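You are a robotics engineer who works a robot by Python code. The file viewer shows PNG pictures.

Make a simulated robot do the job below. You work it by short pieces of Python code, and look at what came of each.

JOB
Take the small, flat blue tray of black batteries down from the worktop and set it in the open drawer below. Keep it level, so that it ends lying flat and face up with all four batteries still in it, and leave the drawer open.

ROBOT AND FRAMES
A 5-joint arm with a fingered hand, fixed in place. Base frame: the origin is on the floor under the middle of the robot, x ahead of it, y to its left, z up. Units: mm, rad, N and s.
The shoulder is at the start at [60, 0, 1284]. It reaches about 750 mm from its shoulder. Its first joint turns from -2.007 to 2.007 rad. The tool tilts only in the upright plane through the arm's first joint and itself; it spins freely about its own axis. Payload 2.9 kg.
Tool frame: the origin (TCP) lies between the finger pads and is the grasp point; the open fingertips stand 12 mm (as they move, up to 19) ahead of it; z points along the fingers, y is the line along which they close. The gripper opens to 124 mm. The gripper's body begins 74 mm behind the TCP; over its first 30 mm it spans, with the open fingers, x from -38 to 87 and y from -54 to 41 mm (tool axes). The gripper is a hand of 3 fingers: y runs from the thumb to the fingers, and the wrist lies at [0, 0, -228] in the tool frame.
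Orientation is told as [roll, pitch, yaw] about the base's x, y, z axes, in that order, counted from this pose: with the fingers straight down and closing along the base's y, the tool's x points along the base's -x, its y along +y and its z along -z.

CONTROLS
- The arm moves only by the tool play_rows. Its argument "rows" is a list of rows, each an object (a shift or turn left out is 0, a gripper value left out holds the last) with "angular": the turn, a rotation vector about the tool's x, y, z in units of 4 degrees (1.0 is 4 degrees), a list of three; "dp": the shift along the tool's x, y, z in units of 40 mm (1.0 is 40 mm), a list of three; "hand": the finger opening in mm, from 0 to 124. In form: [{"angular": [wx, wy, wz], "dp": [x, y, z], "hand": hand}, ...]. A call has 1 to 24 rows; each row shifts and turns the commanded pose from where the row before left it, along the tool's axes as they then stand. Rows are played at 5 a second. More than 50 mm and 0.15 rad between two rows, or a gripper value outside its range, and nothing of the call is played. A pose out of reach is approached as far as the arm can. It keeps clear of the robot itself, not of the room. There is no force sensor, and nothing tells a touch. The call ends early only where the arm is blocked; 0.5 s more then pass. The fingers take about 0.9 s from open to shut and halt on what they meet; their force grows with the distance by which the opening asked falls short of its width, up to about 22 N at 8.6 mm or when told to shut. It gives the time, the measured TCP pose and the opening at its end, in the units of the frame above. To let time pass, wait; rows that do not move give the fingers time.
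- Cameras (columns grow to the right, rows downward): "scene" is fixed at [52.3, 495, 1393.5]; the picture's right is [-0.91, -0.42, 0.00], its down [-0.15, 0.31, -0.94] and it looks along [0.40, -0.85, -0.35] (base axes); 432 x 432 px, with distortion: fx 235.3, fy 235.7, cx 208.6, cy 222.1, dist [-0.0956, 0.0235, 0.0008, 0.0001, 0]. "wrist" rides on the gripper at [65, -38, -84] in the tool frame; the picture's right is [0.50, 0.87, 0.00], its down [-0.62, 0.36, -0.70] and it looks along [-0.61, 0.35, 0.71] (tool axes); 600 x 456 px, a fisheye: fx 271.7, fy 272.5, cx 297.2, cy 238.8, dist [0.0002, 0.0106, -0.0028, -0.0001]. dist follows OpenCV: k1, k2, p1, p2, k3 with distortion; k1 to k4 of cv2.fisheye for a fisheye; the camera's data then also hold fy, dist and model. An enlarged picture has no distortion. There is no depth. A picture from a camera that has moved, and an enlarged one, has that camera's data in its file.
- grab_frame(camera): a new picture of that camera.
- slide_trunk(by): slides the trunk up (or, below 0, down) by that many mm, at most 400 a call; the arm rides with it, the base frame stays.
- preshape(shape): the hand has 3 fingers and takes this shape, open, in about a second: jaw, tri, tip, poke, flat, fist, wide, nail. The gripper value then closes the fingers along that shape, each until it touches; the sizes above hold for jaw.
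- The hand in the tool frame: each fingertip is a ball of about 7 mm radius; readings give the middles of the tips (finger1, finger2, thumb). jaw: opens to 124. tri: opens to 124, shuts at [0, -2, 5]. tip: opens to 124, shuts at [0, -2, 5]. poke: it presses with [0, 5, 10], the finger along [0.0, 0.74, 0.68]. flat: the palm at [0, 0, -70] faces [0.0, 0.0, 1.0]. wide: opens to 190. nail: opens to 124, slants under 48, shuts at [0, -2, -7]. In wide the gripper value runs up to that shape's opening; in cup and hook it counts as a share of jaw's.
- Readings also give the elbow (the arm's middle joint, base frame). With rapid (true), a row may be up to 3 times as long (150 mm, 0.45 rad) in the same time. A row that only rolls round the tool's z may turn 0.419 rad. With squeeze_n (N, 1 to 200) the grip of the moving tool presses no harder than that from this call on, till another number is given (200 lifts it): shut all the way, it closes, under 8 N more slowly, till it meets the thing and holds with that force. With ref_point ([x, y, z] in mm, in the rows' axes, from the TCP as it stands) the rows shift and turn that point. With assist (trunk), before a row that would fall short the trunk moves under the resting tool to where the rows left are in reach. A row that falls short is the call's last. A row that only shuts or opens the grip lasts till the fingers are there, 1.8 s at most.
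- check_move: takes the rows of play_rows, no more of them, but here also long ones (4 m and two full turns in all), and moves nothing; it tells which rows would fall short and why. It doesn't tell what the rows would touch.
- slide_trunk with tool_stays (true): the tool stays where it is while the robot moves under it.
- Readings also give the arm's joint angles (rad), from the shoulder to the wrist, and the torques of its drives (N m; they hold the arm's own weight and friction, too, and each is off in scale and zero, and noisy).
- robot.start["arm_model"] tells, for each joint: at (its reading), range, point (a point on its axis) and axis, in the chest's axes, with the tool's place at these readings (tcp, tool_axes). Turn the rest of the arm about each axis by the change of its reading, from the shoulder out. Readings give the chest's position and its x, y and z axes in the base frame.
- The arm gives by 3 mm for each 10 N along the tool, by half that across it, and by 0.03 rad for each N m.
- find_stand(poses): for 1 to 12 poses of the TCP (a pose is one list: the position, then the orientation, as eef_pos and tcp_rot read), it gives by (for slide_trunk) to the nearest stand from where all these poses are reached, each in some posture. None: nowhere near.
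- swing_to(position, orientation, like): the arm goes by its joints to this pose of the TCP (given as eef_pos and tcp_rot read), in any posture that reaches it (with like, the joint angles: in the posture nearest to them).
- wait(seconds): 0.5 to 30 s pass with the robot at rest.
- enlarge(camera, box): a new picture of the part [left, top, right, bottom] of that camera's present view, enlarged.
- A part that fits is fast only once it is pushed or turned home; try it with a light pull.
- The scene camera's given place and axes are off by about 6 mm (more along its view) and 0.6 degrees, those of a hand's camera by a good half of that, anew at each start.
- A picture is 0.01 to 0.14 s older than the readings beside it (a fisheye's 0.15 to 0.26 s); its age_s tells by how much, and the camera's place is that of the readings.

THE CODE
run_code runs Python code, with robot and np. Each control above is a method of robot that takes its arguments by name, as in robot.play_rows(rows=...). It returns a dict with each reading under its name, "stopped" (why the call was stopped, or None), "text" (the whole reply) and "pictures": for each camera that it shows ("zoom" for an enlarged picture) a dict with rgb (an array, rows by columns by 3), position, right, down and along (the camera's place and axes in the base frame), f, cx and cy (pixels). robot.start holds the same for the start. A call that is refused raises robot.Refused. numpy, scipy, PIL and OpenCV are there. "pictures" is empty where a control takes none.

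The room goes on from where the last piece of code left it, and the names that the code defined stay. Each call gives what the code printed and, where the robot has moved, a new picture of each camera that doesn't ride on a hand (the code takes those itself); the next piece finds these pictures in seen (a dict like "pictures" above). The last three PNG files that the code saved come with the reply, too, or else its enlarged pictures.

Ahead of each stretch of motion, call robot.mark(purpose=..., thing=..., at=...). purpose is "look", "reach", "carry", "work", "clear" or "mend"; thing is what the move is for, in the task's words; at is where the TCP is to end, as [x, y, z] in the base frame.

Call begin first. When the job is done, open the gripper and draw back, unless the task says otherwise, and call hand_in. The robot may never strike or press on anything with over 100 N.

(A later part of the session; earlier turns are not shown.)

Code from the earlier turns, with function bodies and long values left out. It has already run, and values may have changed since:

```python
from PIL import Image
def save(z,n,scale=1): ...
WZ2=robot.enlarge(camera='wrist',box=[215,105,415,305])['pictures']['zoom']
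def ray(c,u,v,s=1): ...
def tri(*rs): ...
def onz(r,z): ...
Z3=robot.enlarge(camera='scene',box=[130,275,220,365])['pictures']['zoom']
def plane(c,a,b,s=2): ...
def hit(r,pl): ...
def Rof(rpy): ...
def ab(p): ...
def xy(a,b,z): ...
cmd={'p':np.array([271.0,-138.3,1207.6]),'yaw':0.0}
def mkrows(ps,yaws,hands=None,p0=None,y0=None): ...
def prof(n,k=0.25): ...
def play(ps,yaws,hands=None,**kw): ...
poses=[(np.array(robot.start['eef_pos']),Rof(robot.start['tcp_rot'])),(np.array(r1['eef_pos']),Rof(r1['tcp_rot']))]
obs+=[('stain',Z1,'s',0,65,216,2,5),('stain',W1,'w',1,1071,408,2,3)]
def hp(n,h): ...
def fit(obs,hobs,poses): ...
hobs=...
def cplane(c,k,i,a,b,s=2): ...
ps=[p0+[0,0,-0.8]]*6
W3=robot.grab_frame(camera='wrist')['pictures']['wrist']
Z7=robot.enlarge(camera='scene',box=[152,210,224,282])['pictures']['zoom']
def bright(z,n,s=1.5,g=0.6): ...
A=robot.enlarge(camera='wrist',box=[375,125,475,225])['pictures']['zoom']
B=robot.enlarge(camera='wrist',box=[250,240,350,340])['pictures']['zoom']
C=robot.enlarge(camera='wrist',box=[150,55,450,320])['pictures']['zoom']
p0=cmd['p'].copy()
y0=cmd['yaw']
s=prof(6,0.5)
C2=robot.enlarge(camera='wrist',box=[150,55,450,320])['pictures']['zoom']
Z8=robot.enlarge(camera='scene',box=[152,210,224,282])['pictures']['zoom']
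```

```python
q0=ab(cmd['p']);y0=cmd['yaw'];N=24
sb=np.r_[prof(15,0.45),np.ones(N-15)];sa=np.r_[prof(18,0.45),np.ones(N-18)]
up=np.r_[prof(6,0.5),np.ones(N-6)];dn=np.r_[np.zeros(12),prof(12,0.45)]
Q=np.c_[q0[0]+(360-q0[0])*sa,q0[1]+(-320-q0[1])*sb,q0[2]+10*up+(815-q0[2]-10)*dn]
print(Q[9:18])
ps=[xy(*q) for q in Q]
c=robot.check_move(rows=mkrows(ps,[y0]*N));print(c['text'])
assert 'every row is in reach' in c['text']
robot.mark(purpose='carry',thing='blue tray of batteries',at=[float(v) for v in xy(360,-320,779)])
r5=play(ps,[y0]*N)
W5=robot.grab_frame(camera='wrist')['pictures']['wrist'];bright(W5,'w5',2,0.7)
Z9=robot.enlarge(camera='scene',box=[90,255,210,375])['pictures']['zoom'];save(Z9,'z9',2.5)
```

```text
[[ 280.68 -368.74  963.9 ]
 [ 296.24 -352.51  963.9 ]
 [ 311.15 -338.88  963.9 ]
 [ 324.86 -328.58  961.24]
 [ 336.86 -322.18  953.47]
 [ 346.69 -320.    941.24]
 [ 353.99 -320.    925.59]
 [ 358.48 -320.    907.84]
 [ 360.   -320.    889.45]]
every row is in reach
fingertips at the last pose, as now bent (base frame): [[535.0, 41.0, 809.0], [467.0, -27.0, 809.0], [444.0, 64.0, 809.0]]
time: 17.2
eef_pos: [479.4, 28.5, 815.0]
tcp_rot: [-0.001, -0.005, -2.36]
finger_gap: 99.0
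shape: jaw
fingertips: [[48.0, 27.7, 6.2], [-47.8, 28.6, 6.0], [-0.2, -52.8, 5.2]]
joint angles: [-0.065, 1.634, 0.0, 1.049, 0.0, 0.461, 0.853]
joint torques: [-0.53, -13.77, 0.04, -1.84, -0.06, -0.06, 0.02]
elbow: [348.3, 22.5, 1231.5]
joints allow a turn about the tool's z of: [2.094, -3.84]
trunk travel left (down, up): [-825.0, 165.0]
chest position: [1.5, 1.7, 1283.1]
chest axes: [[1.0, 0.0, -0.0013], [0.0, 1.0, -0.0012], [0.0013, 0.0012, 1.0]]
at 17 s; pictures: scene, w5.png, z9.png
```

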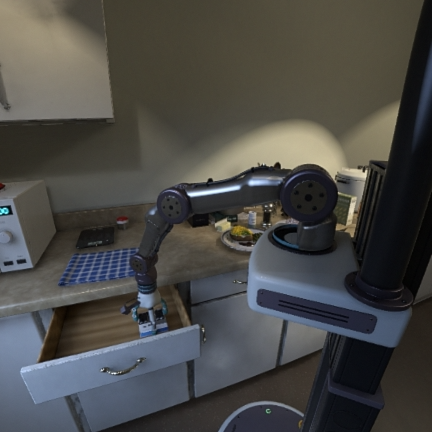

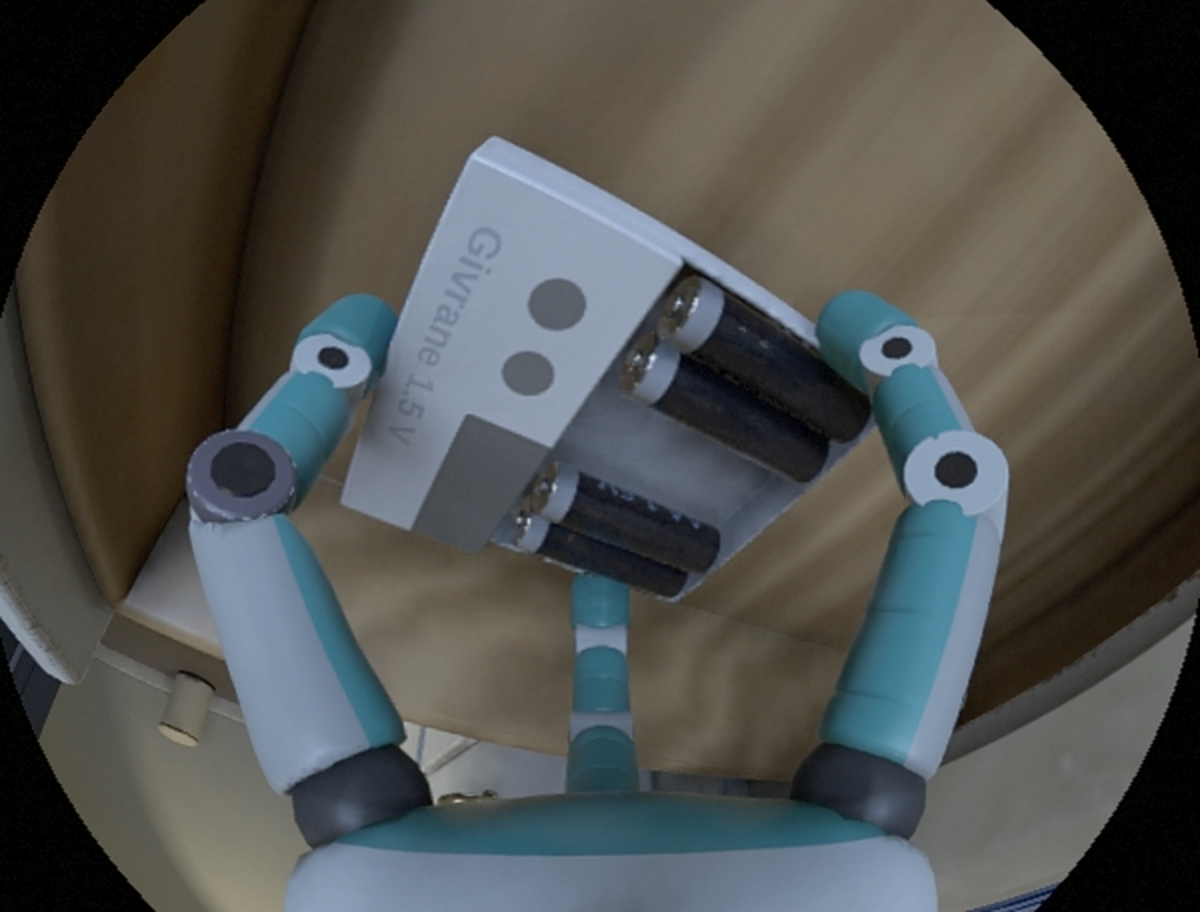

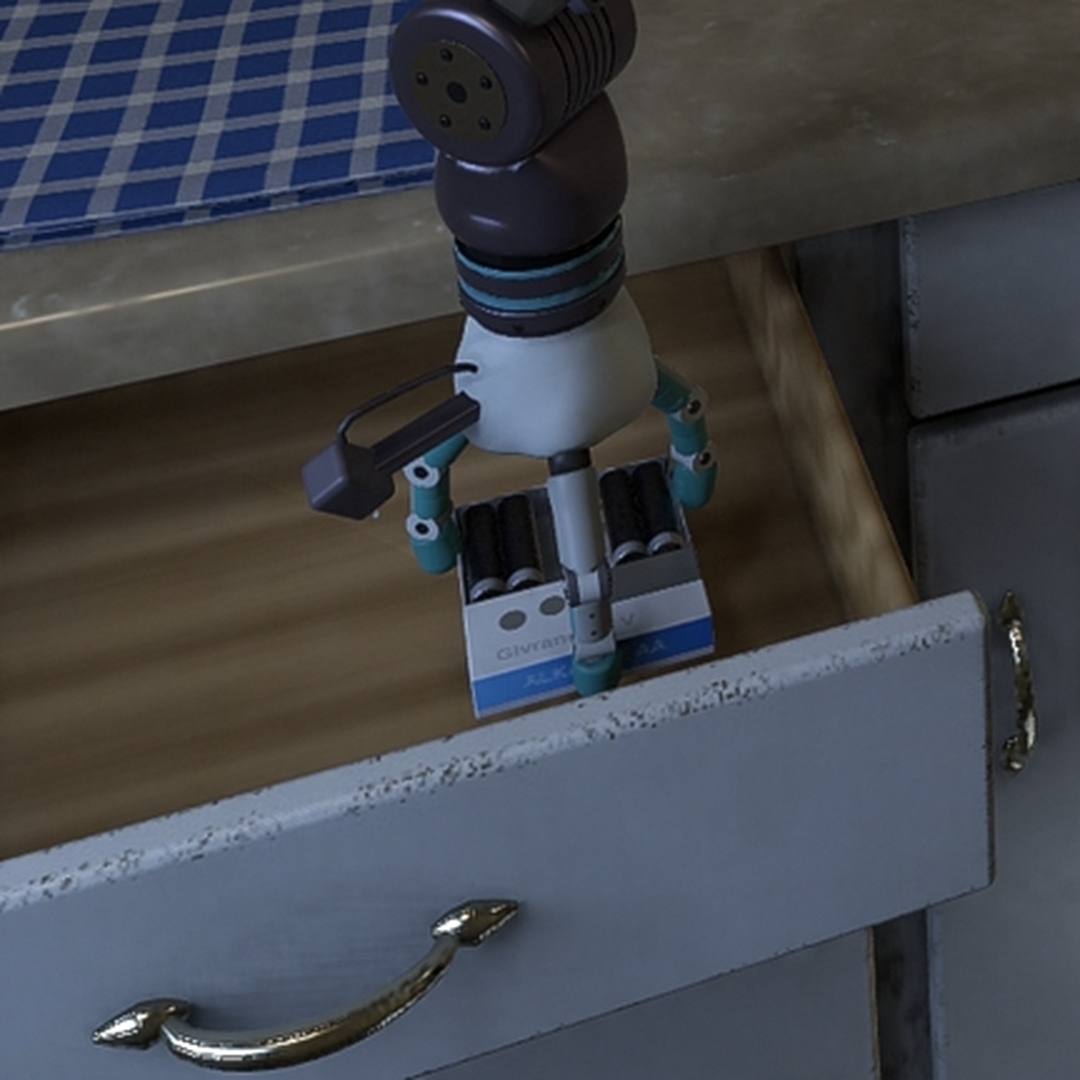

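```python
E=robot.enlarge(camera='wrist',box=[60,10,260,210])['pictures']['zoom'];bright(E,'e',1.5,0.5)
F=robot.enlarge(camera='wrist',box=[300,250,450,400])['pictures']['zoom'];bright(F,'f',1.5,0.7)
bright(WZ2,'g',2,0.5)
```

```text
at 17 s; pictures: e.png, f.png, g.png
```

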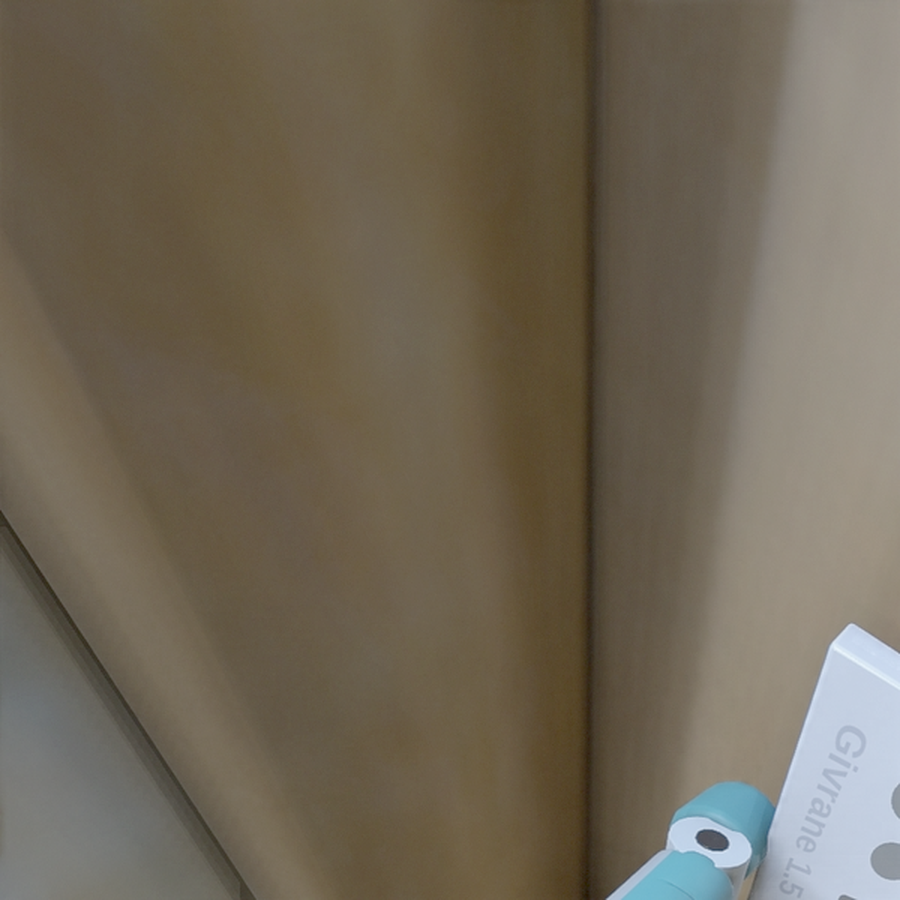

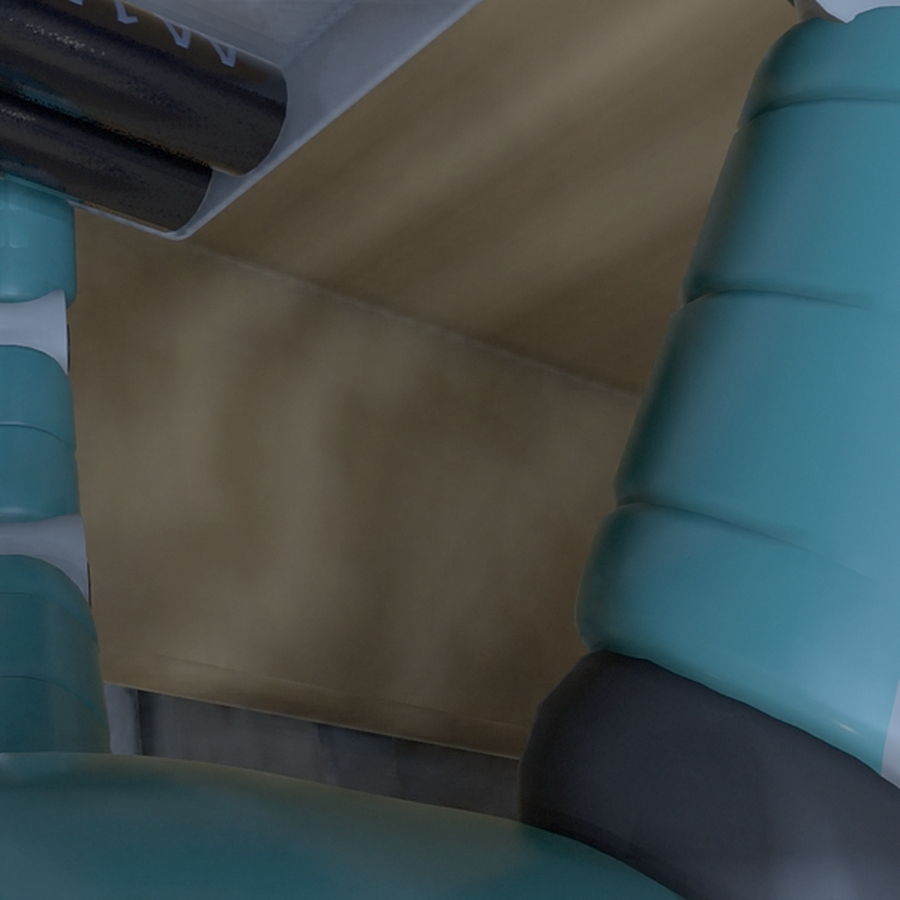

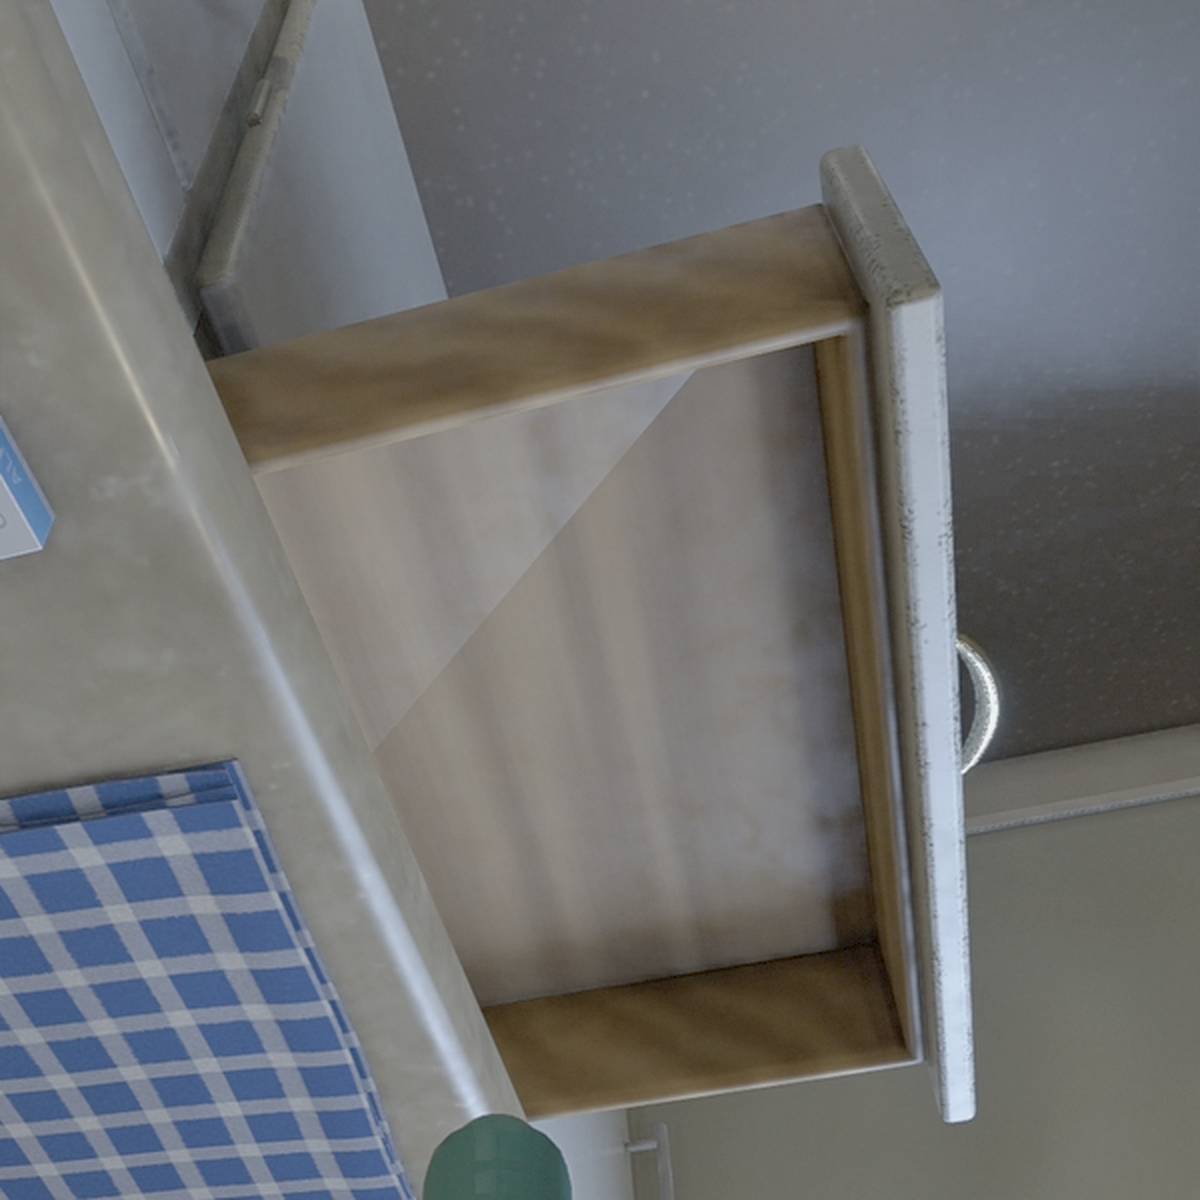

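```python
poses.append((np.array(r5['eef_pos']),Rof(r5['tcp_rot'])))
hobs5=hobs
PX,cr,tp,xx=fit(obs,hobs,poses)
pl=cplane(WZ2,'w',0,(815,345),(878,942))
print('front edge',[ab(hit(cr(ray(E,*u,1.5),'w',3),pl)) for u in ((592,10),(588,880))])
pl=cplane(Z3,'s',0,(517,487),(386,98))
print('right edge',[ab(hit(cr(ray(F,*u,1.5),'w',3),pl)) for u in ((190,246),(640,393))])
# hand check in the scene camera
for n,u in (('tray FLt',(473,680)),('c2',(512,620))):
    t={'tray FLt':(W5,471,156),'c2':(W5,557,304)}[n]
    q,e=tri(cr(ray(Z9,*u,2.5),'s',0),cr(ray(*t,2),'w',3));print(n,ab(q),e)
```

```text
cost 21.295350197583254 scene [ 3.33 -1.5  -4.32  7.92  0.18 -3.72] wrist [ 0.24 -0.46 -0.4   4.15  1.54 -0.5 ] h [ 65.1    6.85 -13.05  55.53   7.52 -39.77] 
 [[ 1.49 -1.39 -0.86 -2.71  0.21 -1.01]
 [-1.47  1.21  0.28  0.97 -0.6   0.93]
 [-0.26  0.21  0.89 -0.3   0.3   0.79]
 [-0.    0.    0.   -0.   -0.   -0.  ]]
[('BRt', 'w', 1, 2.2), ('BRt', 'w', 2, 2.6), ('t1', 's', 1, 1.7), ('t1', 's', 2, 1.7)]
front edge [array([ 442.94, -213.53,  763.  ]), array([ 271.71, -212.89,  762.13])]
right edge [array([ 254.9 , -424.5 ,  760.55]), array([ 253.61, -559.71,  757.72])]
tray FLt [ 401.74 -273.43  817.38] [1.4, 1.4]
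c2 [ 385.64 -296.44  817.36] [1.6, 1.6]
at 17 s; pictures: none, as the robot has not moved
```

```python
p0=cmd['p'].copy();y0=cmd['yaw']
robot.mark(purpose='carry',thing='blue tray of batteries',at=[float(p0[0]),float(p0[1]),777.5])
zs=[811,803,794,787,782.5,780,778.5,777.5]
r6=play([np.r_[p0[:2],z] for z in zs],[y0]*len(zs))
C3=robot.enlarge(camera='wrist',box=[150,55,450,320])['pictures']['zoom'];bright(C3,'c',2,0.8)
Z10=robot.enlarge(camera='scene',box=[118,285,190,357])['pictures']['zoom'];bright(Z10,'z10',2.5,0.7)
```

```text
time: 19.3
eef_pos: [482.2, 27.7, 778.4]
tcp_rot: [-0.001, -0.005, -2.36]
finger_gap: 99.0
shape: jaw
fingertips: [[48.0, 27.7, 6.2], [-47.8, 28.6, 6.0], [-0.2, -52.8, 5.2]]
joint angles: [-0.063, 1.798, 0.0, 0.812, 0.0, 0.534, 0.852]
joint torques: [-0.86, -11.79, -0.17, -2.13, -0.07, -0.01, 0.02]
elbow: [336.1, 16.8, 1184.7]
joints allow a turn about the tool's z of: [2.094, -3.84]
trunk travel left (down, up): [-825.0, 165.0]
chest position: [1.1, 1.4, 1283.1]
chest axes: [[1.0, -0.0001, -0.001], [0.0001, 1.0, -0.001], [0.001, 0.001, 1.0]]
at 19 s; pictures: scene, c.png, z10.png
```

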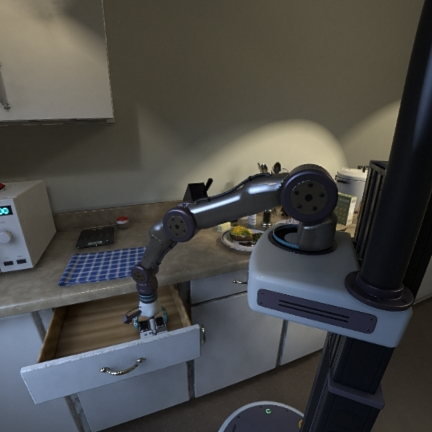

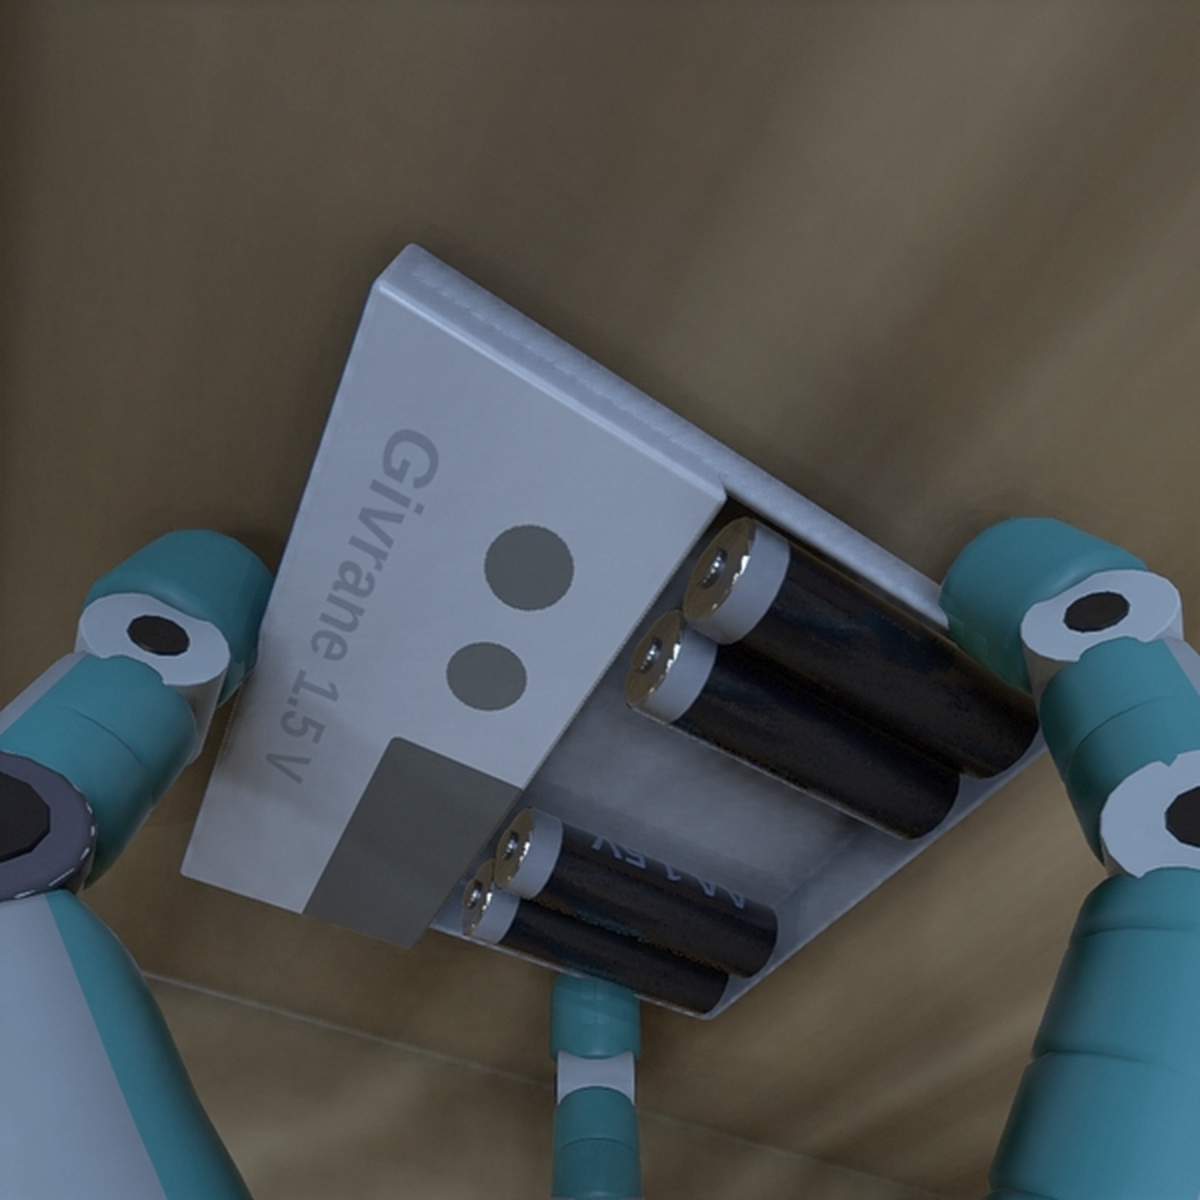

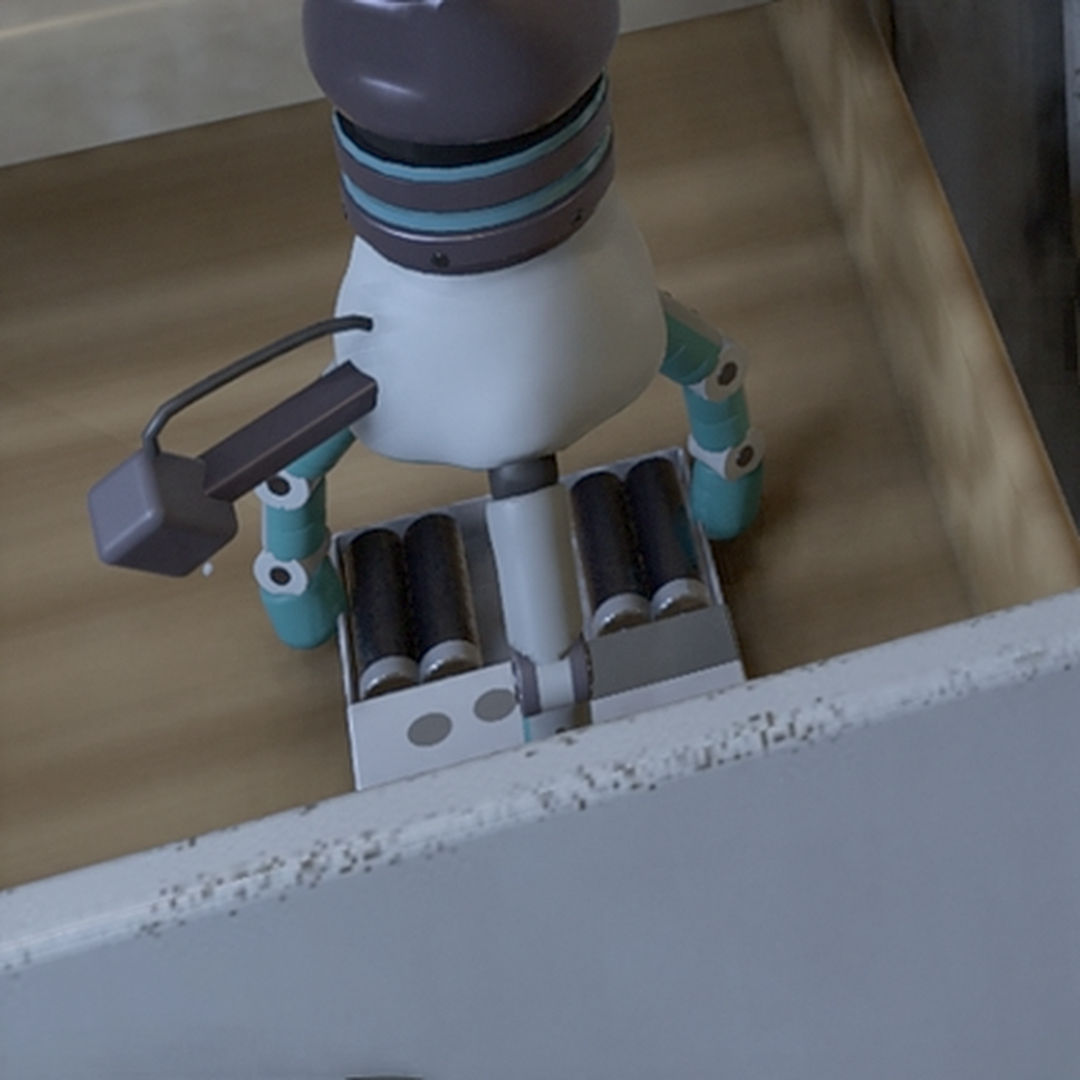

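```python
p0=cmd['p'].copy();y0=cmd['yaw']
end=np.r_[p0[:2],985.]
robot.mark(purpose='clear',thing='blue tray of batteries',at=[float(v) for v in end])
s=prof(11,0.5)
ps=[p0]*4+[p0+(end-p0)*t for t in s]
r7=play(ps,[y0]*len(ps),[103,111,120,None]+[None]*11)
W7=robot.grab_frame(camera='wrist')['pictures']['wrist'];bright(W7,'w7',2,0.8)
G=robot.enlarge(camera='wrist',box=[240,50,360,170])['pictures']['zoom'];bright(G,'g',1.5,0.7)
Z11=robot.enlarge(camera='scene',box=[10,220,226,432])['pictures']['zoom'];bright(Z11,'z11',2,0.8)
```

```text
time: 24.4
eef_pos: [481.1, 27.4, 985.0]
tcp_rot: [-0.001, -0.005, -2.36]
finger_gap: 120.3
shape: jaw
fingertips: [[58.2, 33.6, 4.7], [-57.6, 34.1, 4.2], [0.2, -66.6, 4.1]]
joint angles: [-0.063, 1.091, 0.0, 1.504, 0.0, 0.548, 0.852]
joint torques: [0.19, -12.32, -0.21, -2.31, -0.07, 0.05, -0.03]
elbow: [335.3, 17.0, 1389.1]
joints allow a turn about the tool's z of: [2.094, -3.84]
trunk travel left (down, up): [-825.0, 165.0]
chest position: [1.2, 1.7, 1283.1]
chest axes: [[1.0, 0.0, -0.0011], [0.0, 1.0, -0.0012], [0.0011, 0.0012, 1.0]]
at 24 s; pictures: scene, w7.png, g.png, z11.png
```

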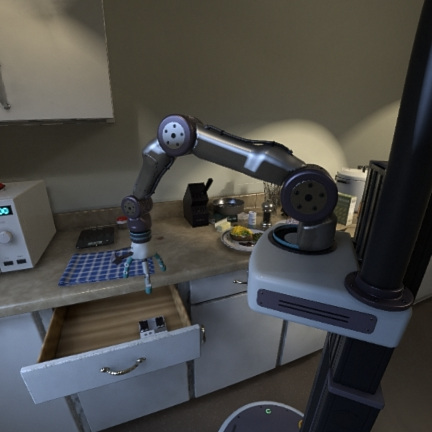

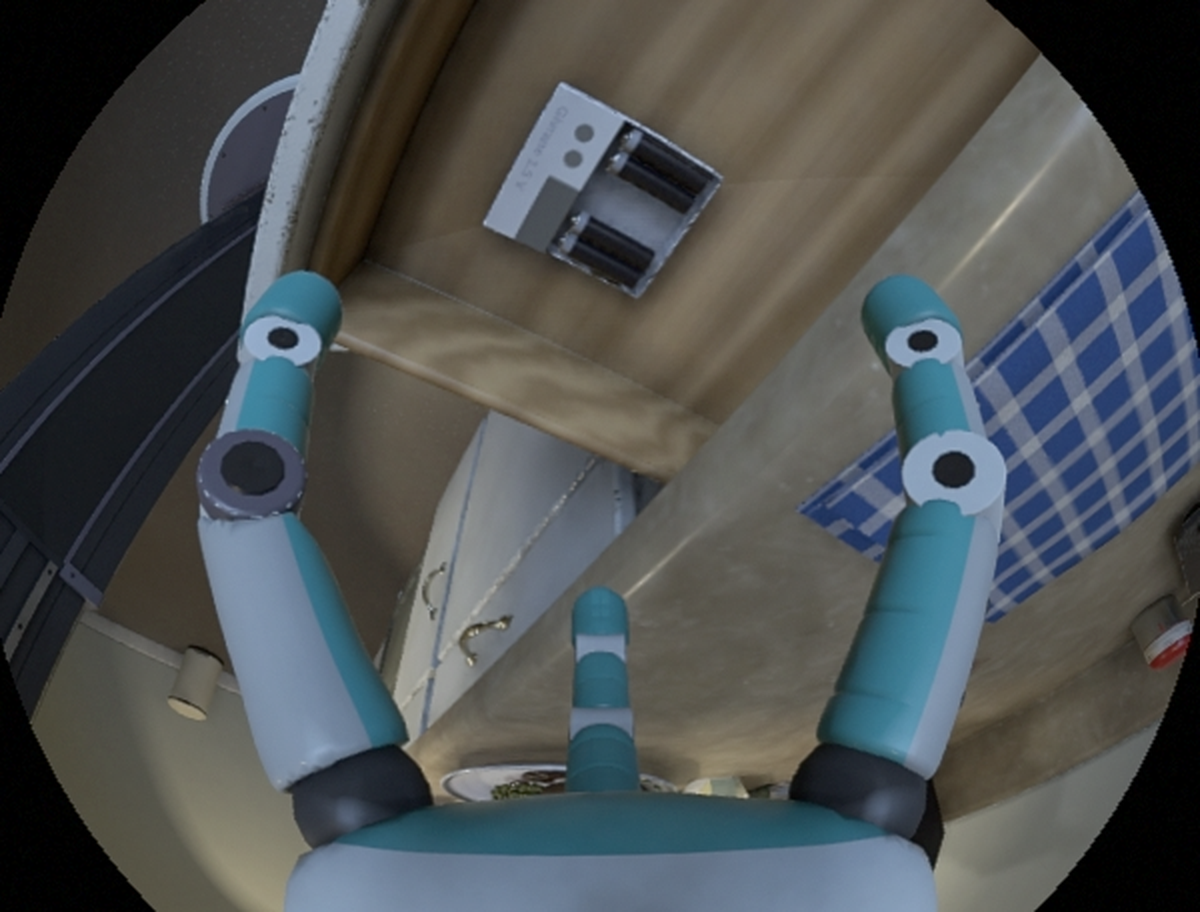

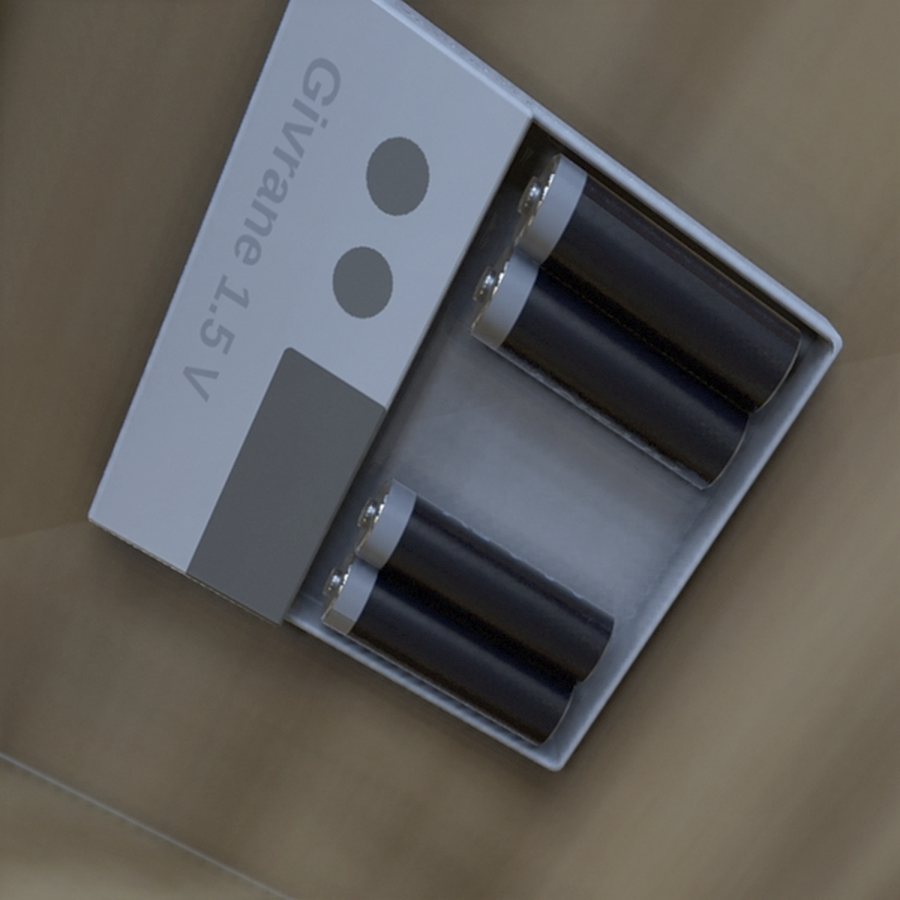

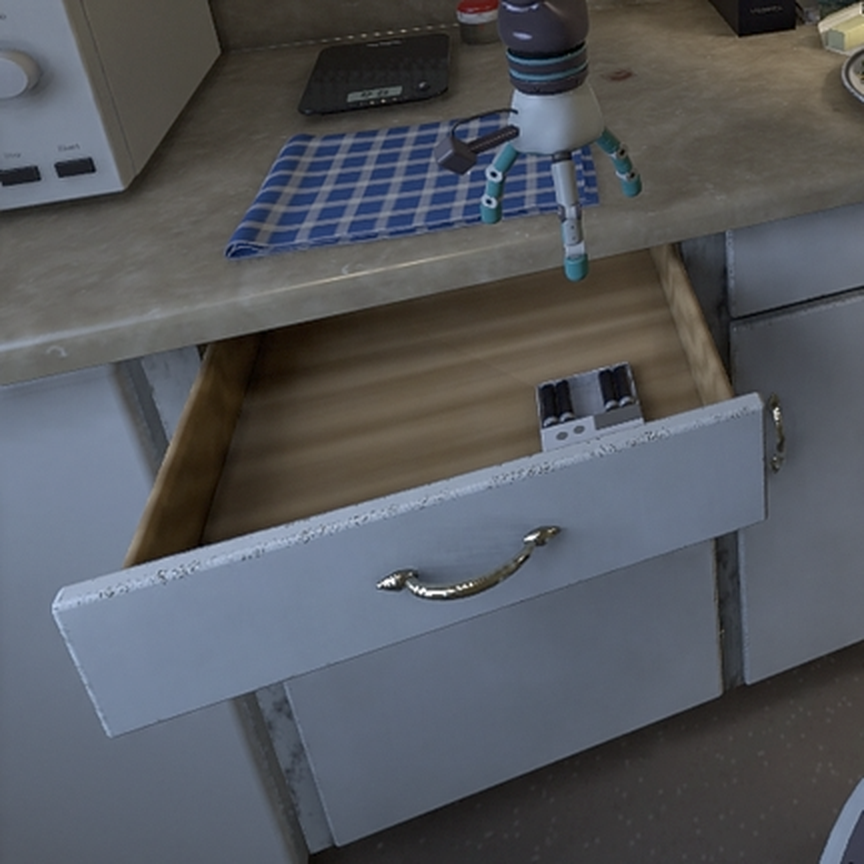

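Request:
hand_in()

```text
Handed in.
```

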